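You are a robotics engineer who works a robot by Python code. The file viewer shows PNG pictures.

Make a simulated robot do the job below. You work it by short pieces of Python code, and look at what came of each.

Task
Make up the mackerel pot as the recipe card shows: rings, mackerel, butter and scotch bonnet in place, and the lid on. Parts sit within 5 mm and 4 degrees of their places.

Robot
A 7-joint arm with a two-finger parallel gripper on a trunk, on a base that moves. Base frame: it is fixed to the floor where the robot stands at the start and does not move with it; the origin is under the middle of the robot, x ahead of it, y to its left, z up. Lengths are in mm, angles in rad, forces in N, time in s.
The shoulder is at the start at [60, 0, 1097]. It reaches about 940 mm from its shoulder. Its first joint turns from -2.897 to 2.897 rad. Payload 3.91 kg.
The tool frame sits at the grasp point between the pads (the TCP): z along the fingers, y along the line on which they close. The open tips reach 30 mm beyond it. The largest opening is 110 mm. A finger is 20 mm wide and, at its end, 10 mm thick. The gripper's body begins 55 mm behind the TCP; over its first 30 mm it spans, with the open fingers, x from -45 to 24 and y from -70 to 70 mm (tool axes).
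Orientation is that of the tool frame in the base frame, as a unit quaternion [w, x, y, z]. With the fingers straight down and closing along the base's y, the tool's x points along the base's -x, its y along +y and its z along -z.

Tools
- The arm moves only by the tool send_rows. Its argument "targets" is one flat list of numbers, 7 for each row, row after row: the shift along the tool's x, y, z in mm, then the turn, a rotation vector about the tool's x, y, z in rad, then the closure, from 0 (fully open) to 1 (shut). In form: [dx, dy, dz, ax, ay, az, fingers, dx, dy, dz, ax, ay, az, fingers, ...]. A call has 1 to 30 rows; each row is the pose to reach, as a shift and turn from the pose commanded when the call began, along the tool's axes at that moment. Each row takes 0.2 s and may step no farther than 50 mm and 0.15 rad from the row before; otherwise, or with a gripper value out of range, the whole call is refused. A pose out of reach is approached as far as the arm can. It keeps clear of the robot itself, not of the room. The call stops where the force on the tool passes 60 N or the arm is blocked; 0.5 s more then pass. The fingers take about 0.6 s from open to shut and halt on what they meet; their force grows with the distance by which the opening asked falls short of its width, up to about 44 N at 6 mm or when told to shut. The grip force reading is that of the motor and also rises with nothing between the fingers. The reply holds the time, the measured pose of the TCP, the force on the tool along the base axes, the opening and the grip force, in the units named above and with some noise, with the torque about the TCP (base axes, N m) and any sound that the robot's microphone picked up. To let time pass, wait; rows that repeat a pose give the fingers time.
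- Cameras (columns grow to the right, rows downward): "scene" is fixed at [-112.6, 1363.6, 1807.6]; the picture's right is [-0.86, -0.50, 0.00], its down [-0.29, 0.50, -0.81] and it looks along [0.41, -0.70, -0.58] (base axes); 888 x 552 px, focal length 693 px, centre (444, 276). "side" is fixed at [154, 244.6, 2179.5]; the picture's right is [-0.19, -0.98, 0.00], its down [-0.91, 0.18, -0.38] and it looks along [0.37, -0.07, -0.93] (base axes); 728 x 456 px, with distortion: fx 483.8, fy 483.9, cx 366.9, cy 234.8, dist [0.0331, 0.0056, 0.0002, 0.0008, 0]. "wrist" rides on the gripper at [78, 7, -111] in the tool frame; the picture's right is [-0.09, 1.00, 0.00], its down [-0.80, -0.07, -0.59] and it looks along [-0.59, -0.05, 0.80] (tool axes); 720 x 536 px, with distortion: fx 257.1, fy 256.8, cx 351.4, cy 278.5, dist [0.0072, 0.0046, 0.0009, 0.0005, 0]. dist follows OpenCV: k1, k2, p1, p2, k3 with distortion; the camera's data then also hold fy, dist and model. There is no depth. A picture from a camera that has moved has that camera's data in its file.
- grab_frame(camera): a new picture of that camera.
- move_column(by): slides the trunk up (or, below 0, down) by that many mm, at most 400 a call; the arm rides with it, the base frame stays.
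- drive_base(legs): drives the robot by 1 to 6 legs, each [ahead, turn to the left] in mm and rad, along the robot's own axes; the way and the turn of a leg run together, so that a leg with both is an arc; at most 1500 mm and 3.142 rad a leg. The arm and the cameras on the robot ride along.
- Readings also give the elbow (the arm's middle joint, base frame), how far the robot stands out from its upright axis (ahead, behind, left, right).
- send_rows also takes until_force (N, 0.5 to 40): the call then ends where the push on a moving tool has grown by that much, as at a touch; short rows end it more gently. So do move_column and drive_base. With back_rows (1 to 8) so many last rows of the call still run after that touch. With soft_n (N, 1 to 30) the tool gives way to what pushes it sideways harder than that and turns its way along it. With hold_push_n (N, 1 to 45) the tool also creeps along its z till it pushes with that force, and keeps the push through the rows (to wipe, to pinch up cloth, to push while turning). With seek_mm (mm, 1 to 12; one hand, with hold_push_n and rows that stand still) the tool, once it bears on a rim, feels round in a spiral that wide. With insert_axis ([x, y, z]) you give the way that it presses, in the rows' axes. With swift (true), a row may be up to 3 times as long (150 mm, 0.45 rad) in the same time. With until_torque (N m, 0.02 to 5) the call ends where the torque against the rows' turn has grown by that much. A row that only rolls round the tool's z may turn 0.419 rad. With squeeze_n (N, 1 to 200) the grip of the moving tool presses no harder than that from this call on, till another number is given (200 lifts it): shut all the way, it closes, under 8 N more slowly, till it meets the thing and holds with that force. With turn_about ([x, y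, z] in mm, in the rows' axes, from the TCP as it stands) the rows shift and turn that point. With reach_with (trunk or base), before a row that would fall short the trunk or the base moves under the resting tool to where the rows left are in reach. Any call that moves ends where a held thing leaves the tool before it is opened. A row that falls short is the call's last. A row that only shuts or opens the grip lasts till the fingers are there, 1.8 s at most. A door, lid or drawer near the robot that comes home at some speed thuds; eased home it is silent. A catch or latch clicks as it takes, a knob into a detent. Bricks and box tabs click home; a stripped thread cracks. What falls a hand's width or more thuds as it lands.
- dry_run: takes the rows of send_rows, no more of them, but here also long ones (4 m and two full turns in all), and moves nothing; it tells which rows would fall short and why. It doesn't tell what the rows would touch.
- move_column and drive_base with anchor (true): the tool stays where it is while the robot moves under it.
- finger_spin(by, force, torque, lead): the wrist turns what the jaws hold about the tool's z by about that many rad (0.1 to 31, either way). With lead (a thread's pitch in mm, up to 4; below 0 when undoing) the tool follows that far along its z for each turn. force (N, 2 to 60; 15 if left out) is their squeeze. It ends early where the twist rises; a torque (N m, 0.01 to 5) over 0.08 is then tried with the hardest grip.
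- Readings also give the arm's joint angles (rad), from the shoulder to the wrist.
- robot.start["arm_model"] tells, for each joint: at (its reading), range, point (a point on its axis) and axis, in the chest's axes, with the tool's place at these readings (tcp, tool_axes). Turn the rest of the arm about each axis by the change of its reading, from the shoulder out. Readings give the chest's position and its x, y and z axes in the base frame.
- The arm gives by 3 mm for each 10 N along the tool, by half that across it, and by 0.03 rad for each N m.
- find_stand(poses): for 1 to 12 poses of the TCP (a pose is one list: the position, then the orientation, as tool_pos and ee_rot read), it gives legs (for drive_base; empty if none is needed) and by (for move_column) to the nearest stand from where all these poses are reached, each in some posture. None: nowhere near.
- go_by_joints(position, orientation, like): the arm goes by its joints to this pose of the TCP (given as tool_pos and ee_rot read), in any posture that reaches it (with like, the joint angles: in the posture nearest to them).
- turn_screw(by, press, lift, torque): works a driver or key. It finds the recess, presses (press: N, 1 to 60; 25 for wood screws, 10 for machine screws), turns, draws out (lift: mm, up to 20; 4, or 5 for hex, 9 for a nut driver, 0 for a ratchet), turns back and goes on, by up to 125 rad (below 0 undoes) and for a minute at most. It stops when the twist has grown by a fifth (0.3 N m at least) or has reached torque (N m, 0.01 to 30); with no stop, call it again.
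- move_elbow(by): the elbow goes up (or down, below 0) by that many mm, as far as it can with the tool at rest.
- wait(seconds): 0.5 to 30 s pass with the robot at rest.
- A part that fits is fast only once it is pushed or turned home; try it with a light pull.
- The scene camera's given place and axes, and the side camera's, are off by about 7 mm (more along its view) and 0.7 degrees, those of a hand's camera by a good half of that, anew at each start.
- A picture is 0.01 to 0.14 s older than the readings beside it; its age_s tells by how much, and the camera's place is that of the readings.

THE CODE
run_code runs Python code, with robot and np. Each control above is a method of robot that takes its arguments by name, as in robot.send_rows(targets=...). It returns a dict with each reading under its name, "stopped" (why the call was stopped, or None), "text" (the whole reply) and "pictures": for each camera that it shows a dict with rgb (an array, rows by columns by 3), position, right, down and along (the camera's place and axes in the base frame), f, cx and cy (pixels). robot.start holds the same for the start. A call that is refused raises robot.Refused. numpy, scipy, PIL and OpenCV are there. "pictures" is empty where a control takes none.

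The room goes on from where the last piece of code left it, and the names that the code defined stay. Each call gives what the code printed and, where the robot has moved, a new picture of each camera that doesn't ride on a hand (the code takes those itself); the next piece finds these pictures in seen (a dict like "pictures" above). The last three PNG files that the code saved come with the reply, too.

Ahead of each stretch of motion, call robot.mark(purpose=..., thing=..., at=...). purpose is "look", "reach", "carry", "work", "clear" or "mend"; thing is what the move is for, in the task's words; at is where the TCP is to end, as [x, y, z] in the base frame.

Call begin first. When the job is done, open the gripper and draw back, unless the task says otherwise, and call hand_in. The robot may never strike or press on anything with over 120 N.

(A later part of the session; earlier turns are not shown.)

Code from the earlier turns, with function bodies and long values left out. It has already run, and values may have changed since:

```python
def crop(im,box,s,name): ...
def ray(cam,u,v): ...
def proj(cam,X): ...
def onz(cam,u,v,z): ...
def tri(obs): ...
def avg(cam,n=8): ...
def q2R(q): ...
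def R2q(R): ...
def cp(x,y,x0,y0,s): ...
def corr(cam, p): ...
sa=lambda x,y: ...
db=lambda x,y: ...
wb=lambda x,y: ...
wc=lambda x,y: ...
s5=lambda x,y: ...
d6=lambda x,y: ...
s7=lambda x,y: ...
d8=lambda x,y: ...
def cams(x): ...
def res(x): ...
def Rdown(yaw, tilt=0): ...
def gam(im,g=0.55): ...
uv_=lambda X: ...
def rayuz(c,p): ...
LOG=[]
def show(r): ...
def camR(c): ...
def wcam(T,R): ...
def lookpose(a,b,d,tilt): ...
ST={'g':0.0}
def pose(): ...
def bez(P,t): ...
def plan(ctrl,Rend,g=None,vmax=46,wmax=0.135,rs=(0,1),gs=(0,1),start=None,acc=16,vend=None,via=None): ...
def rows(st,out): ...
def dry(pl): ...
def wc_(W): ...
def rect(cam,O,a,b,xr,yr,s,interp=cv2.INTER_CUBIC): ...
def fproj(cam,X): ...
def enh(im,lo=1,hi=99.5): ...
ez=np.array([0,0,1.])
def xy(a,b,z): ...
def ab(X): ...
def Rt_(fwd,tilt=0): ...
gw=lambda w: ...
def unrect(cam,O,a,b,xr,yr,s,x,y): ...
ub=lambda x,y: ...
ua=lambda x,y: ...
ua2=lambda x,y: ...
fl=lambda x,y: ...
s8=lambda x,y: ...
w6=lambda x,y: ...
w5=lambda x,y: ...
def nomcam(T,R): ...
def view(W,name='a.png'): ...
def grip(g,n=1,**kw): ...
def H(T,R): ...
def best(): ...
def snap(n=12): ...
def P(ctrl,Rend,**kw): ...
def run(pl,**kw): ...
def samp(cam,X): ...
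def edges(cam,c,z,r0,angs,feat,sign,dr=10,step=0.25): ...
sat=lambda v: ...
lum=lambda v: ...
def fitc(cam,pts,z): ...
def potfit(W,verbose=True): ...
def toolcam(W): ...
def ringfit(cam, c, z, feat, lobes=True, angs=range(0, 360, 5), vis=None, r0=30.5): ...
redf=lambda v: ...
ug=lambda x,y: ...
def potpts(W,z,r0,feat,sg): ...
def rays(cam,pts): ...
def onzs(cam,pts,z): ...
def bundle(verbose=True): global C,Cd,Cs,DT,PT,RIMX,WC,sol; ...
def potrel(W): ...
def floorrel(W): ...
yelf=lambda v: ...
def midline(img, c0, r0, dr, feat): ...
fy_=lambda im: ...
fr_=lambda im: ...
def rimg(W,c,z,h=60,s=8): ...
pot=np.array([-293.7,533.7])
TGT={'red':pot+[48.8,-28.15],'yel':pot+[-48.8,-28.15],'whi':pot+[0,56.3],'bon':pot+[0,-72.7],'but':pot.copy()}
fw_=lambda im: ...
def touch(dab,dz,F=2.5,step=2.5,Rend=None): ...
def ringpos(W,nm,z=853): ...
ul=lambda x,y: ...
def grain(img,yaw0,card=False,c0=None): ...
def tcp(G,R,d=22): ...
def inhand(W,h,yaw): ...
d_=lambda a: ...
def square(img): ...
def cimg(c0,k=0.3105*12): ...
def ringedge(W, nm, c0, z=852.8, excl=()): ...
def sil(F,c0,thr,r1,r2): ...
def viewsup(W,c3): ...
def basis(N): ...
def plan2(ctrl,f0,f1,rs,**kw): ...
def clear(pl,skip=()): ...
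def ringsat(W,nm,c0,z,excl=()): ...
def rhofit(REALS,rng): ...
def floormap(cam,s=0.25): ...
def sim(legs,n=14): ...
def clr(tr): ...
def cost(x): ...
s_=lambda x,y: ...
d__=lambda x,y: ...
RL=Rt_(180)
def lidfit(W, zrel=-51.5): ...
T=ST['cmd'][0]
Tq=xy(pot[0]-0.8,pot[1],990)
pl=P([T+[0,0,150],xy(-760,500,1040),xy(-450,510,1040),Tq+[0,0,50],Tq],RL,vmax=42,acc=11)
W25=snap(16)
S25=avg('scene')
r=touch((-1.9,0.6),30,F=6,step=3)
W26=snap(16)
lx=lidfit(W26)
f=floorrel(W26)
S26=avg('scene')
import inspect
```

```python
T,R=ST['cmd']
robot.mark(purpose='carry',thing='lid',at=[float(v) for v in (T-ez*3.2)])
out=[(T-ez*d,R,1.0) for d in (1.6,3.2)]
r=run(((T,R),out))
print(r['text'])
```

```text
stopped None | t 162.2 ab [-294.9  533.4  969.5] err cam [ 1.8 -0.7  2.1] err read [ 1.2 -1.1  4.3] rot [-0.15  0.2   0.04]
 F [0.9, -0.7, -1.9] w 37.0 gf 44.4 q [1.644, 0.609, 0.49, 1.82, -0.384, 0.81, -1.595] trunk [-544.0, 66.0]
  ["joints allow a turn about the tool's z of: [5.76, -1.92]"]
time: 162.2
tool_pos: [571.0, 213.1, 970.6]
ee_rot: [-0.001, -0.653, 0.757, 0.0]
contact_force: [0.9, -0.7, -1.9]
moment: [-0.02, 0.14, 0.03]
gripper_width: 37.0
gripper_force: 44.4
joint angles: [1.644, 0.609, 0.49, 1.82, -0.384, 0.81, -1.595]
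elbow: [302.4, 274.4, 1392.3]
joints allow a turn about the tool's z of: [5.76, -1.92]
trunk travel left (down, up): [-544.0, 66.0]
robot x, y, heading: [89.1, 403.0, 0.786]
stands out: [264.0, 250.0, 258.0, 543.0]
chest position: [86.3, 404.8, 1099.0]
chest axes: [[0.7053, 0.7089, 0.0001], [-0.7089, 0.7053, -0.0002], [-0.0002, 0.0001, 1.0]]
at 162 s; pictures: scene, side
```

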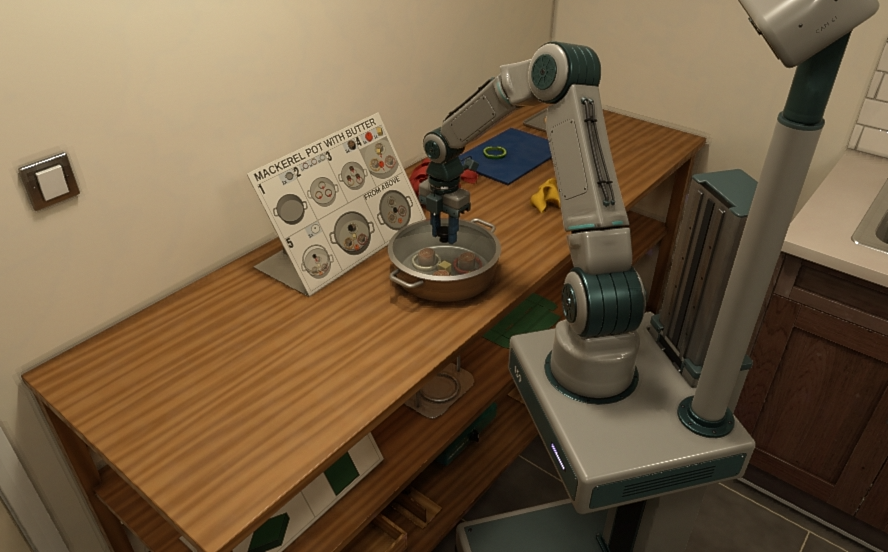

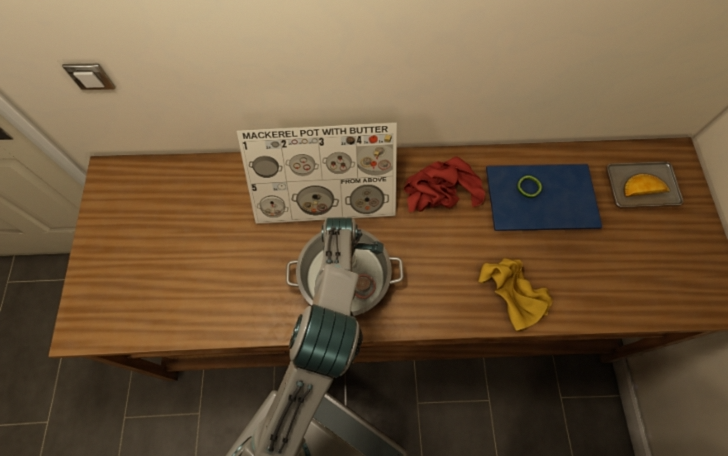

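```python
T,R=ST['cmd']
robot.mark(purpose='work',thing='lid',at=[float(v) for v in (T-ez*2.5)])
out=[(T-ez*d,R,1.0) for d in (1.3,2.5)]
r=run(((T,R),out))
W=snap(); view(W,'w_lid_seated.png')
x=lidfit(W); f=floorrel(W)
print(x,f,ab(W['T']))
```

```text
stopped None | t 162.8 ab [-294.9  533.5  969.6] err cam [ 1.8 -0.6  4.7] err read [ 1.2 -1.   6.8] rot [-0.17  0.2   0.04]
 F [-2.5, -1.4, 9.7] w 37.0 gf 43.6 q [1.642, 0.609, 0.489, 1.819, -0.386, 0.812, -1.595] trunk [-544.0, 66.0]
  ["joints allow a turn about the tool's z of: [5.76, -1.92]"]
lid rel tool [  0.19   0.06 -50.9 ] 92 0.23
floor in this view [-294.01  533.75  846.92] 83 0.15
[-294.68  533.59  918.65] [-294.01  533.75  846.92] [-294.87  533.54  969.56]
at 163 s; pictures: scene, side, w_lid_seated.png
```

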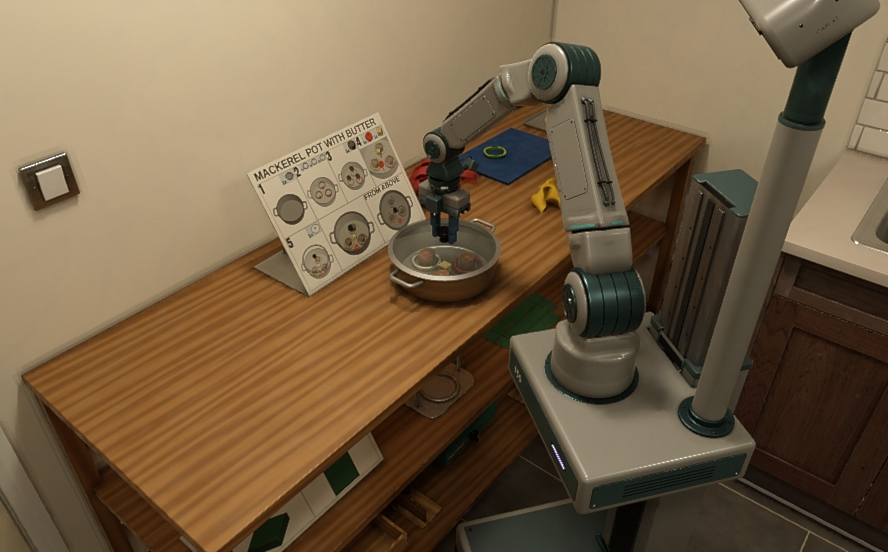

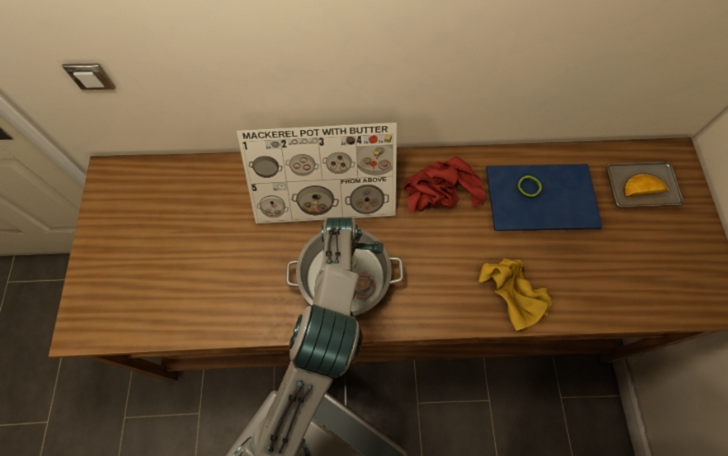

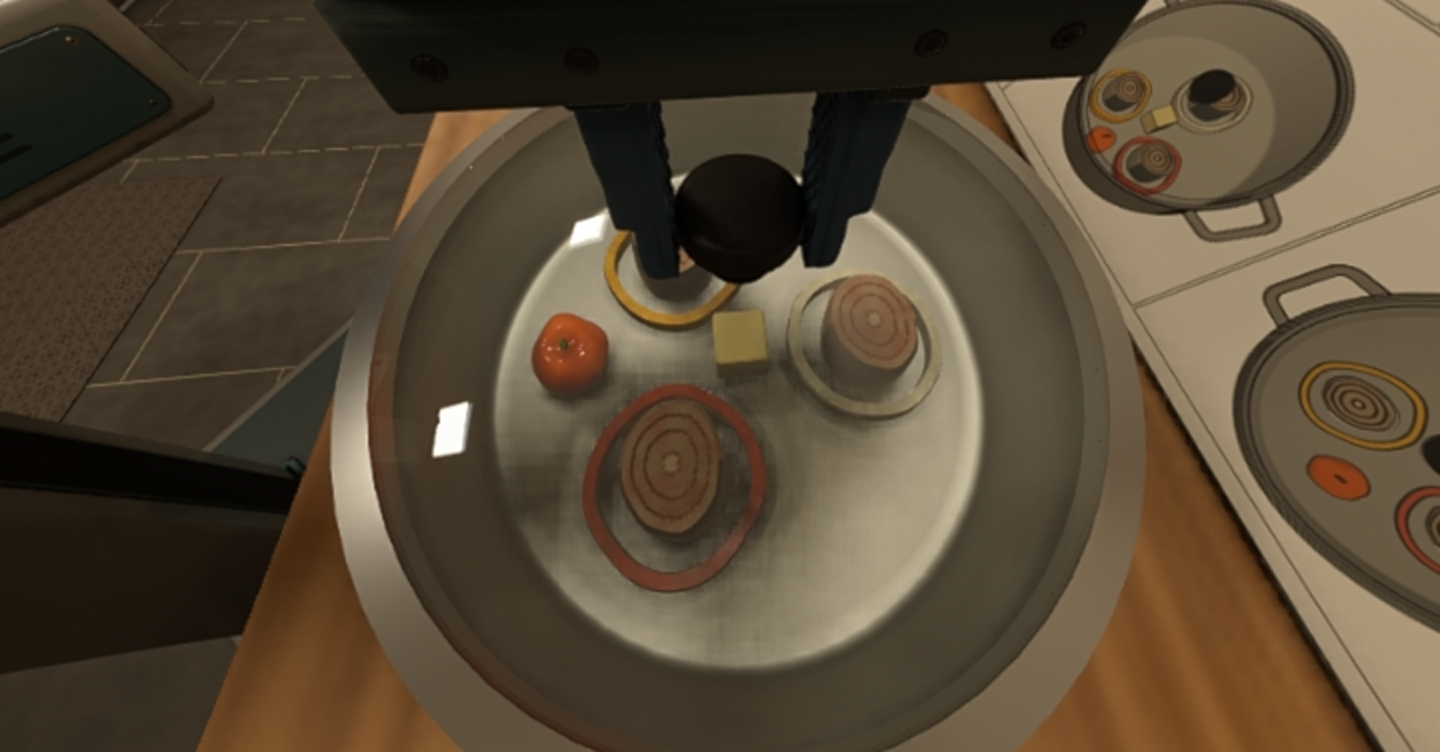

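```python
print(LOG[-1]['moment'],LOG[-2]['moment'],LOG[-3]['moment'])
S=avg('scene',16)
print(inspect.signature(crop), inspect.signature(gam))
crop(S['rgb'],(375,195,515,315),9,'sc_lid.png')
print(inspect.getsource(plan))
```

```text
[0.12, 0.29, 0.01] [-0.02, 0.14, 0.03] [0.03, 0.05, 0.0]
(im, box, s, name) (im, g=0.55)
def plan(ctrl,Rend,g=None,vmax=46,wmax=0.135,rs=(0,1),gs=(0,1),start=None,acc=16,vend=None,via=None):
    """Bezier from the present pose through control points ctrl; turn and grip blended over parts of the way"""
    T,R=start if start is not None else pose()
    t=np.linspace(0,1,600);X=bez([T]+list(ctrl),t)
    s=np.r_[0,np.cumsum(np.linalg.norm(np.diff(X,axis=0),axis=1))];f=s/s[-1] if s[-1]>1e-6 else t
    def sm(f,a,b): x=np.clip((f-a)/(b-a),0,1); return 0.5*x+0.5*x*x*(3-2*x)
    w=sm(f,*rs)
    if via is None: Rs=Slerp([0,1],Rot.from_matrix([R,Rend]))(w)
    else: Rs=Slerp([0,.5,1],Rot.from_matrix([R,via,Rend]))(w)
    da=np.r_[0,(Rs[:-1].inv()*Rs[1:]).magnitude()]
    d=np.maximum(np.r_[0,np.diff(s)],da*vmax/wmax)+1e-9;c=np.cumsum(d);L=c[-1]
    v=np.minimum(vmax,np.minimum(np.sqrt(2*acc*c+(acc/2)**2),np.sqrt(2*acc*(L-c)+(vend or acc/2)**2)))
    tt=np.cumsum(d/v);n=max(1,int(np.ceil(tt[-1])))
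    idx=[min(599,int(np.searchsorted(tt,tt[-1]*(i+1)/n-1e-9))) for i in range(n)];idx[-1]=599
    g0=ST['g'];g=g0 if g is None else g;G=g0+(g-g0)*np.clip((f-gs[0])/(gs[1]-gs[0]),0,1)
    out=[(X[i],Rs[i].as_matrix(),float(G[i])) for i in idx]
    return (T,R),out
at 163 s; pictures: sc_lid.png
```

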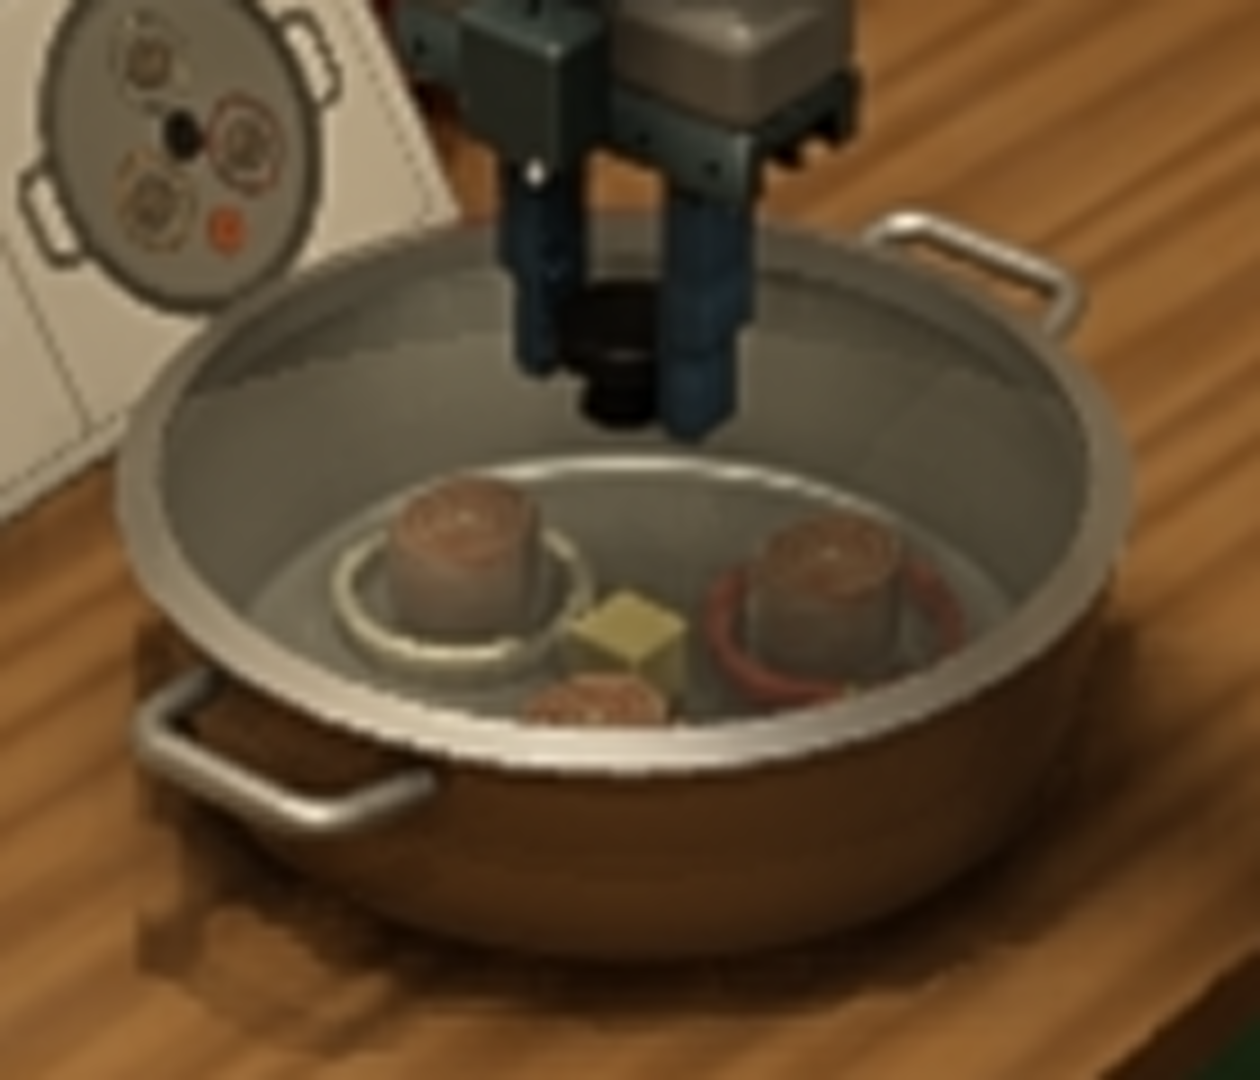

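```python
T,R=ST['cmd']
G=ab(T)
end=xy(-330,400,1090)
robot.mark(purpose='clear',thing='lid',at=[float(v) for v in end])
out=[(T+ez*2.5,R,gw(55)),(T+ez*2.5,R,gw(76))]
r=run(((T,R),out))
if r['gripper_width']>65:
    pl=P([xy(G[0],G[1],1060),xy(G[0],G[1]-10,1090),end],R,g=0.0,gs=(0.1,0.6))
    d=dry(pl)
    print(d)
```

```text
stopped None | t 163.7 ab [-295.2  534.5  966.5] err cam [1.  0.2 0.2] err read [1.4 0.2 0.1] rot [-0.17  0.19  0.13]
 F [0.0, 0.2, 0.9] w 76.1 gf 0.0 q [1.642, 0.613, 0.487, 1.822, -0.387, 0.805, -1.592] trunk [-544.0, 66.0]
  ["joints allow a turn about the tool's z of: [5.76, -1.92]"]
7 rows: every row is in reach
None
at 164 s; pictures: scene, side
```

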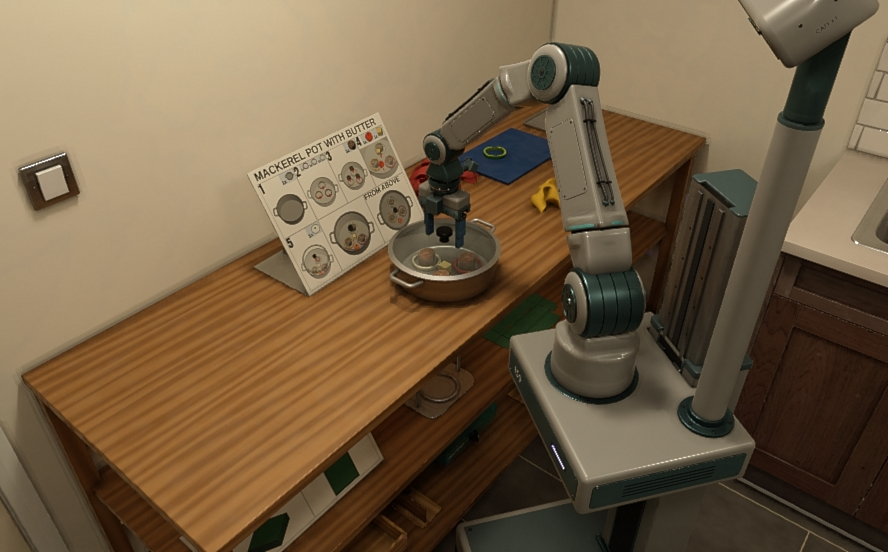

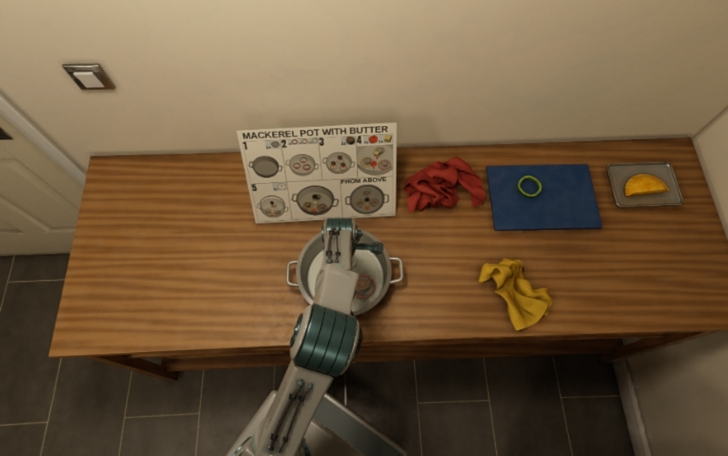

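```python
W1=snap(); view(W1,'w_lid_released.png')
x=lidfit(W1,918.6-ab(W1['T'])[2]); f=floorrel(W1); print('lid - pot',x-f)
T,R=ST['cmd'];G=ab(T)
end=xy(-450,440,1100)
pl=P([xy(G[0],G[1],1070),xy(G[0]-10,G[1]-6,1100),end],R,g=0.0,gs=(0.05,0.5))
dry(pl)
print([ab(o[0]).round(0).tolist() for o in pl[1]])
```

```text
lid rel tool [ -0.12  -0.08 -47.4 ] 88 0.25
floor in this view [-294.35  534.62  846.87] 85 0.19
lid - pot [-0.99 -0.2  72.19]
8 rows: every row is in reach
[[-297.0, 534.0, 983.0], [-298.0, 533.0, 1014.0], [-308.0, 527.0, 1056.0], [-337.0, 509.0, 1085.0], [-375.0, 486.0, 1095.0], [-412.0, 463.0, 1099.0], [-437.0, 448.0, 1100.0], [-450.0, 440.0, 1100.0]]
at 164 s; pictures: scene, side, w_lid_released.png
```

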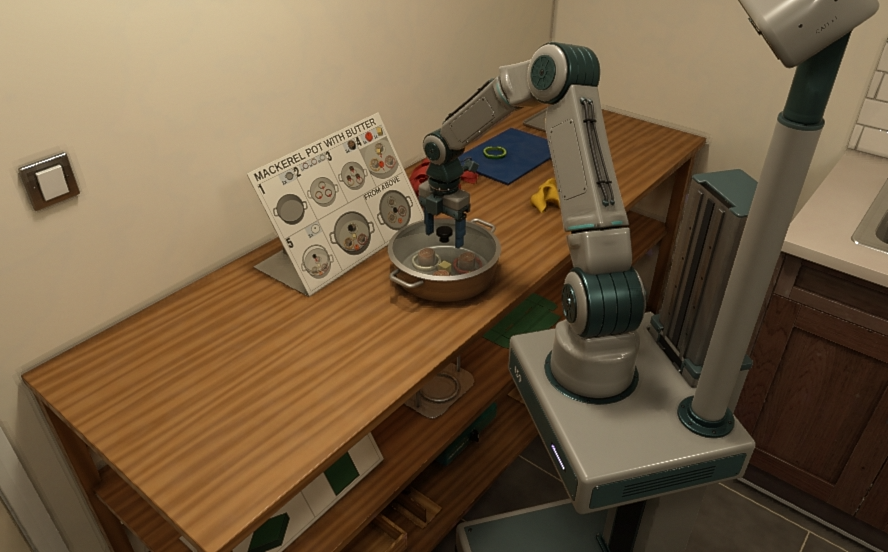

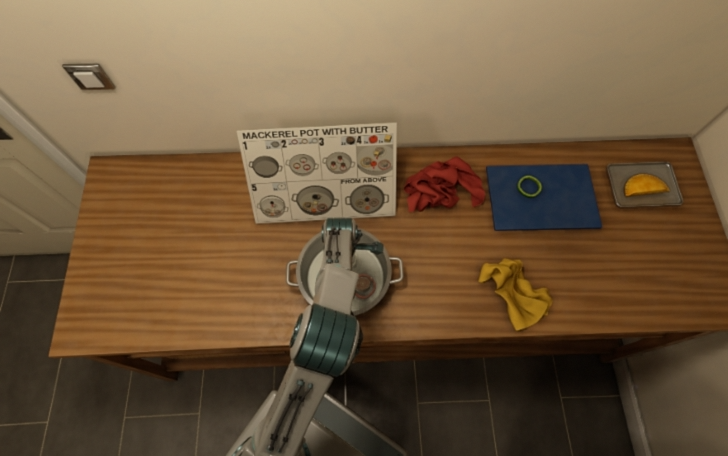

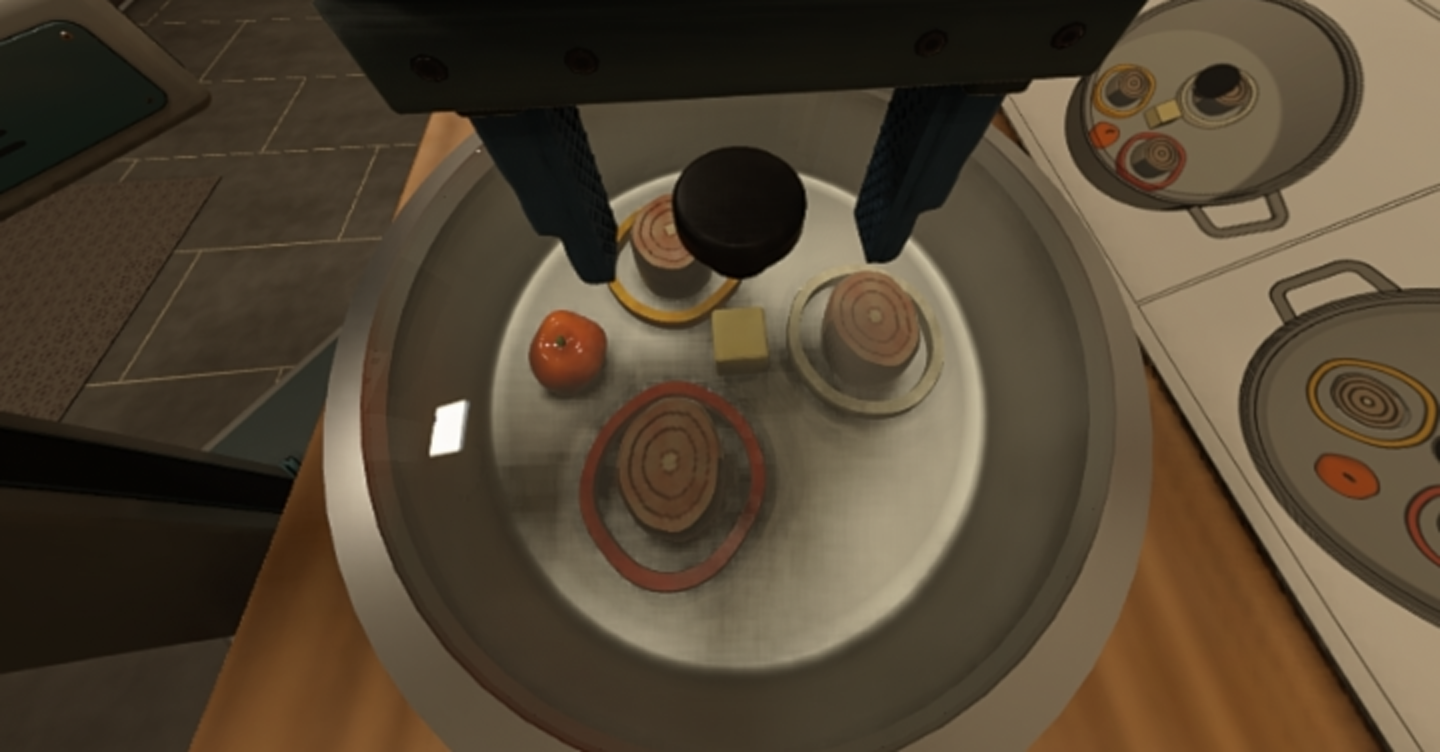

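```python
robot.mark(purpose='clear',thing='lid',at=[float(v) for v in end])
r=run(pl)
S=avg('scene',16);D=avg('side',16)
crop(S['rgb'],(240,105,530,315),5,'sc_final.png')
crop(D['rgb'],(230,115,420,325),6,'sd_final.png')
```

```text
stopped None | t 166.3 ab [-449.5  440.  1098.6] err cam [ 0.1  0.6 -1.9] err read [ 0.8 -0.6 -0.9] rot [-0.25  0.14  0.16]
 F [0.1, 0.0, 0.6] w 109.9 gf 0.1 q [1.578, 0.11, 0.649, 2.093, -0.086, 0.965, -1.52] trunk [-544.0, 66.0]
  ["joints allow a turn about the tool's z of: [4.538, -2.618]"]
at 166 s; pictures: scene, side, sc_final.png, sd_final.png
```

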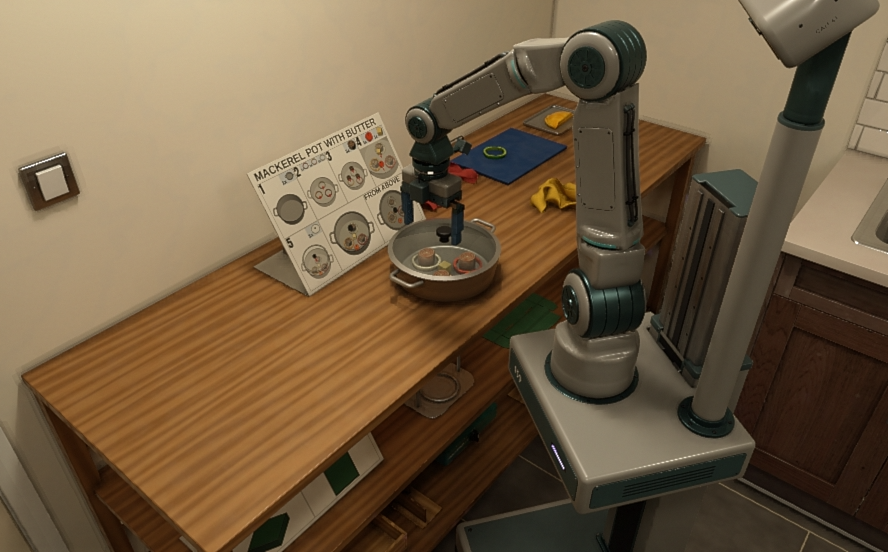

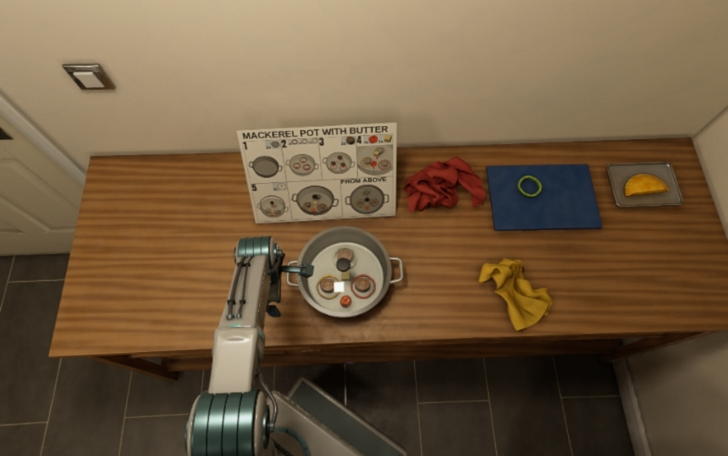

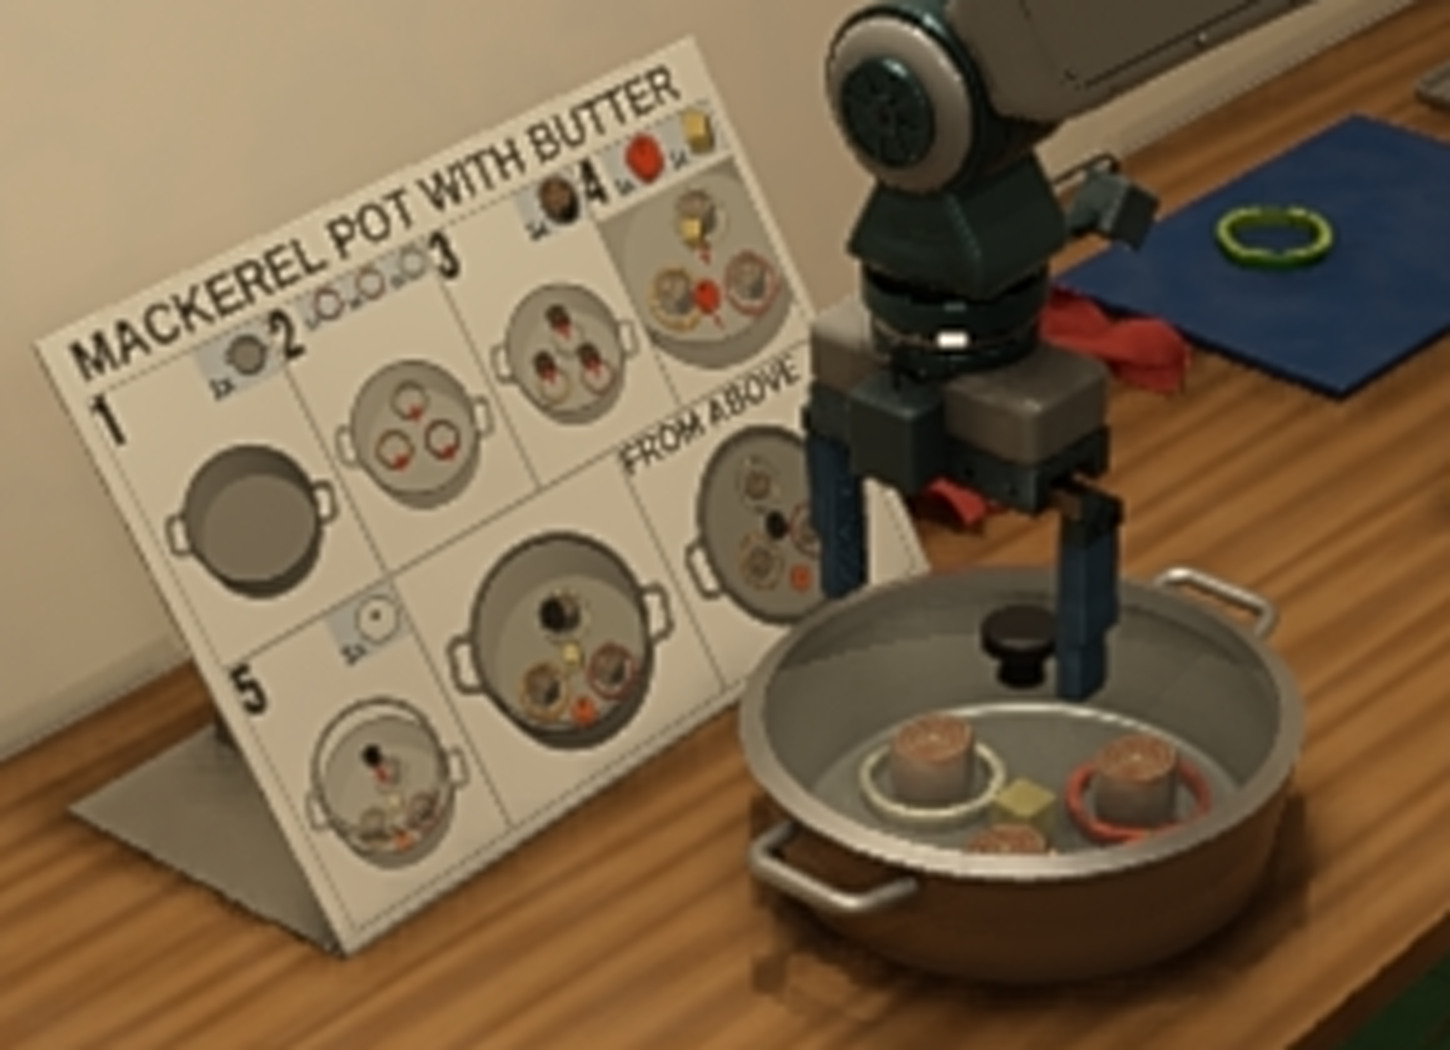

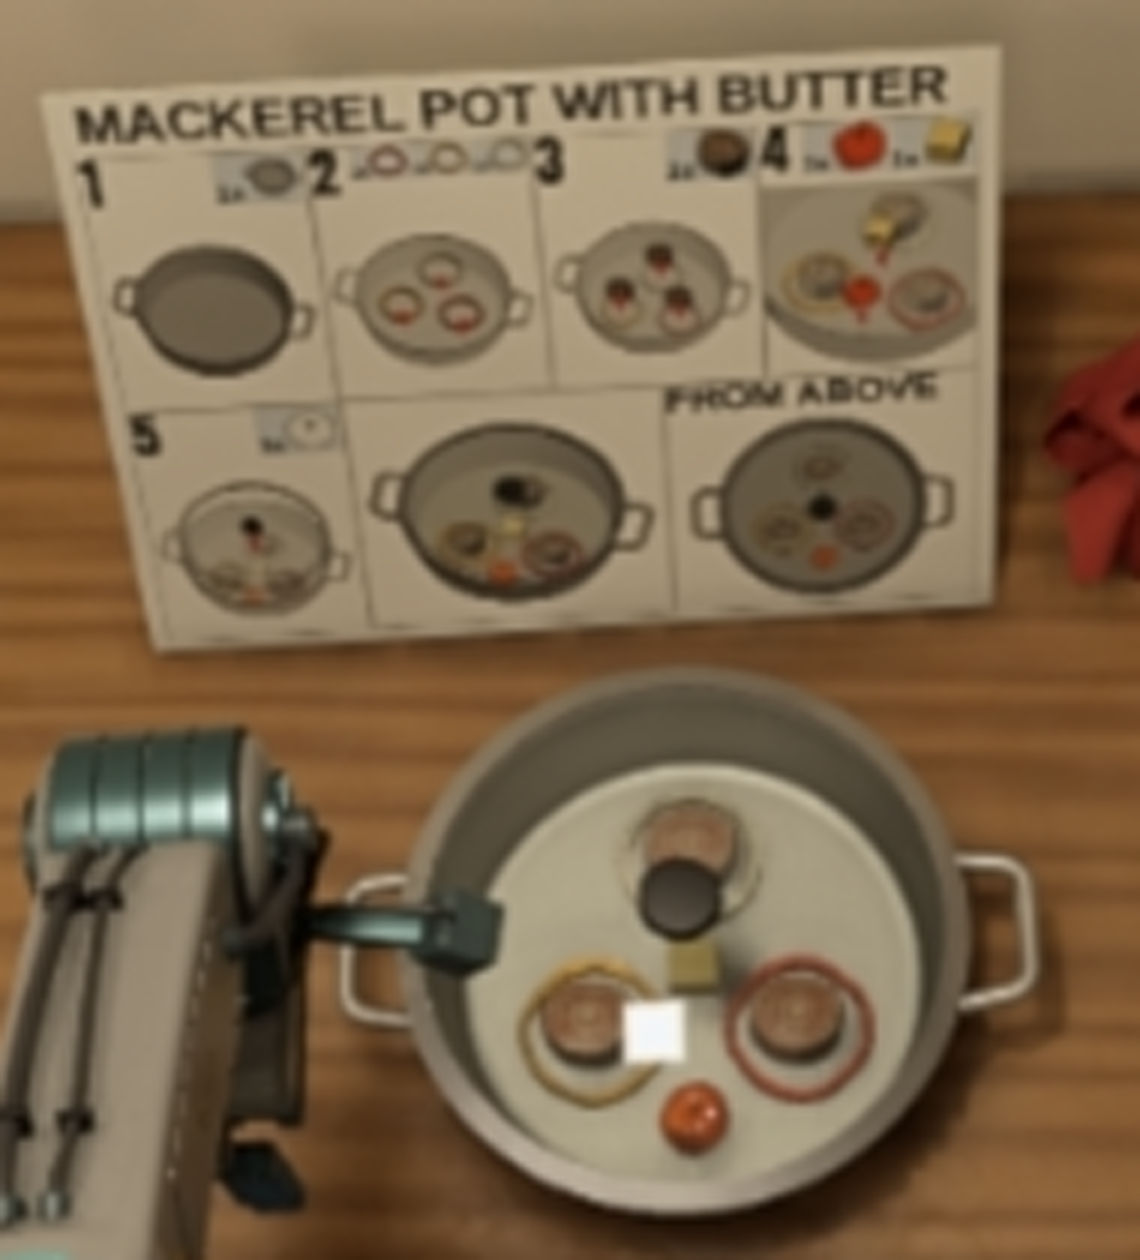

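Request:
hand_in()

```text
Handed in.
```

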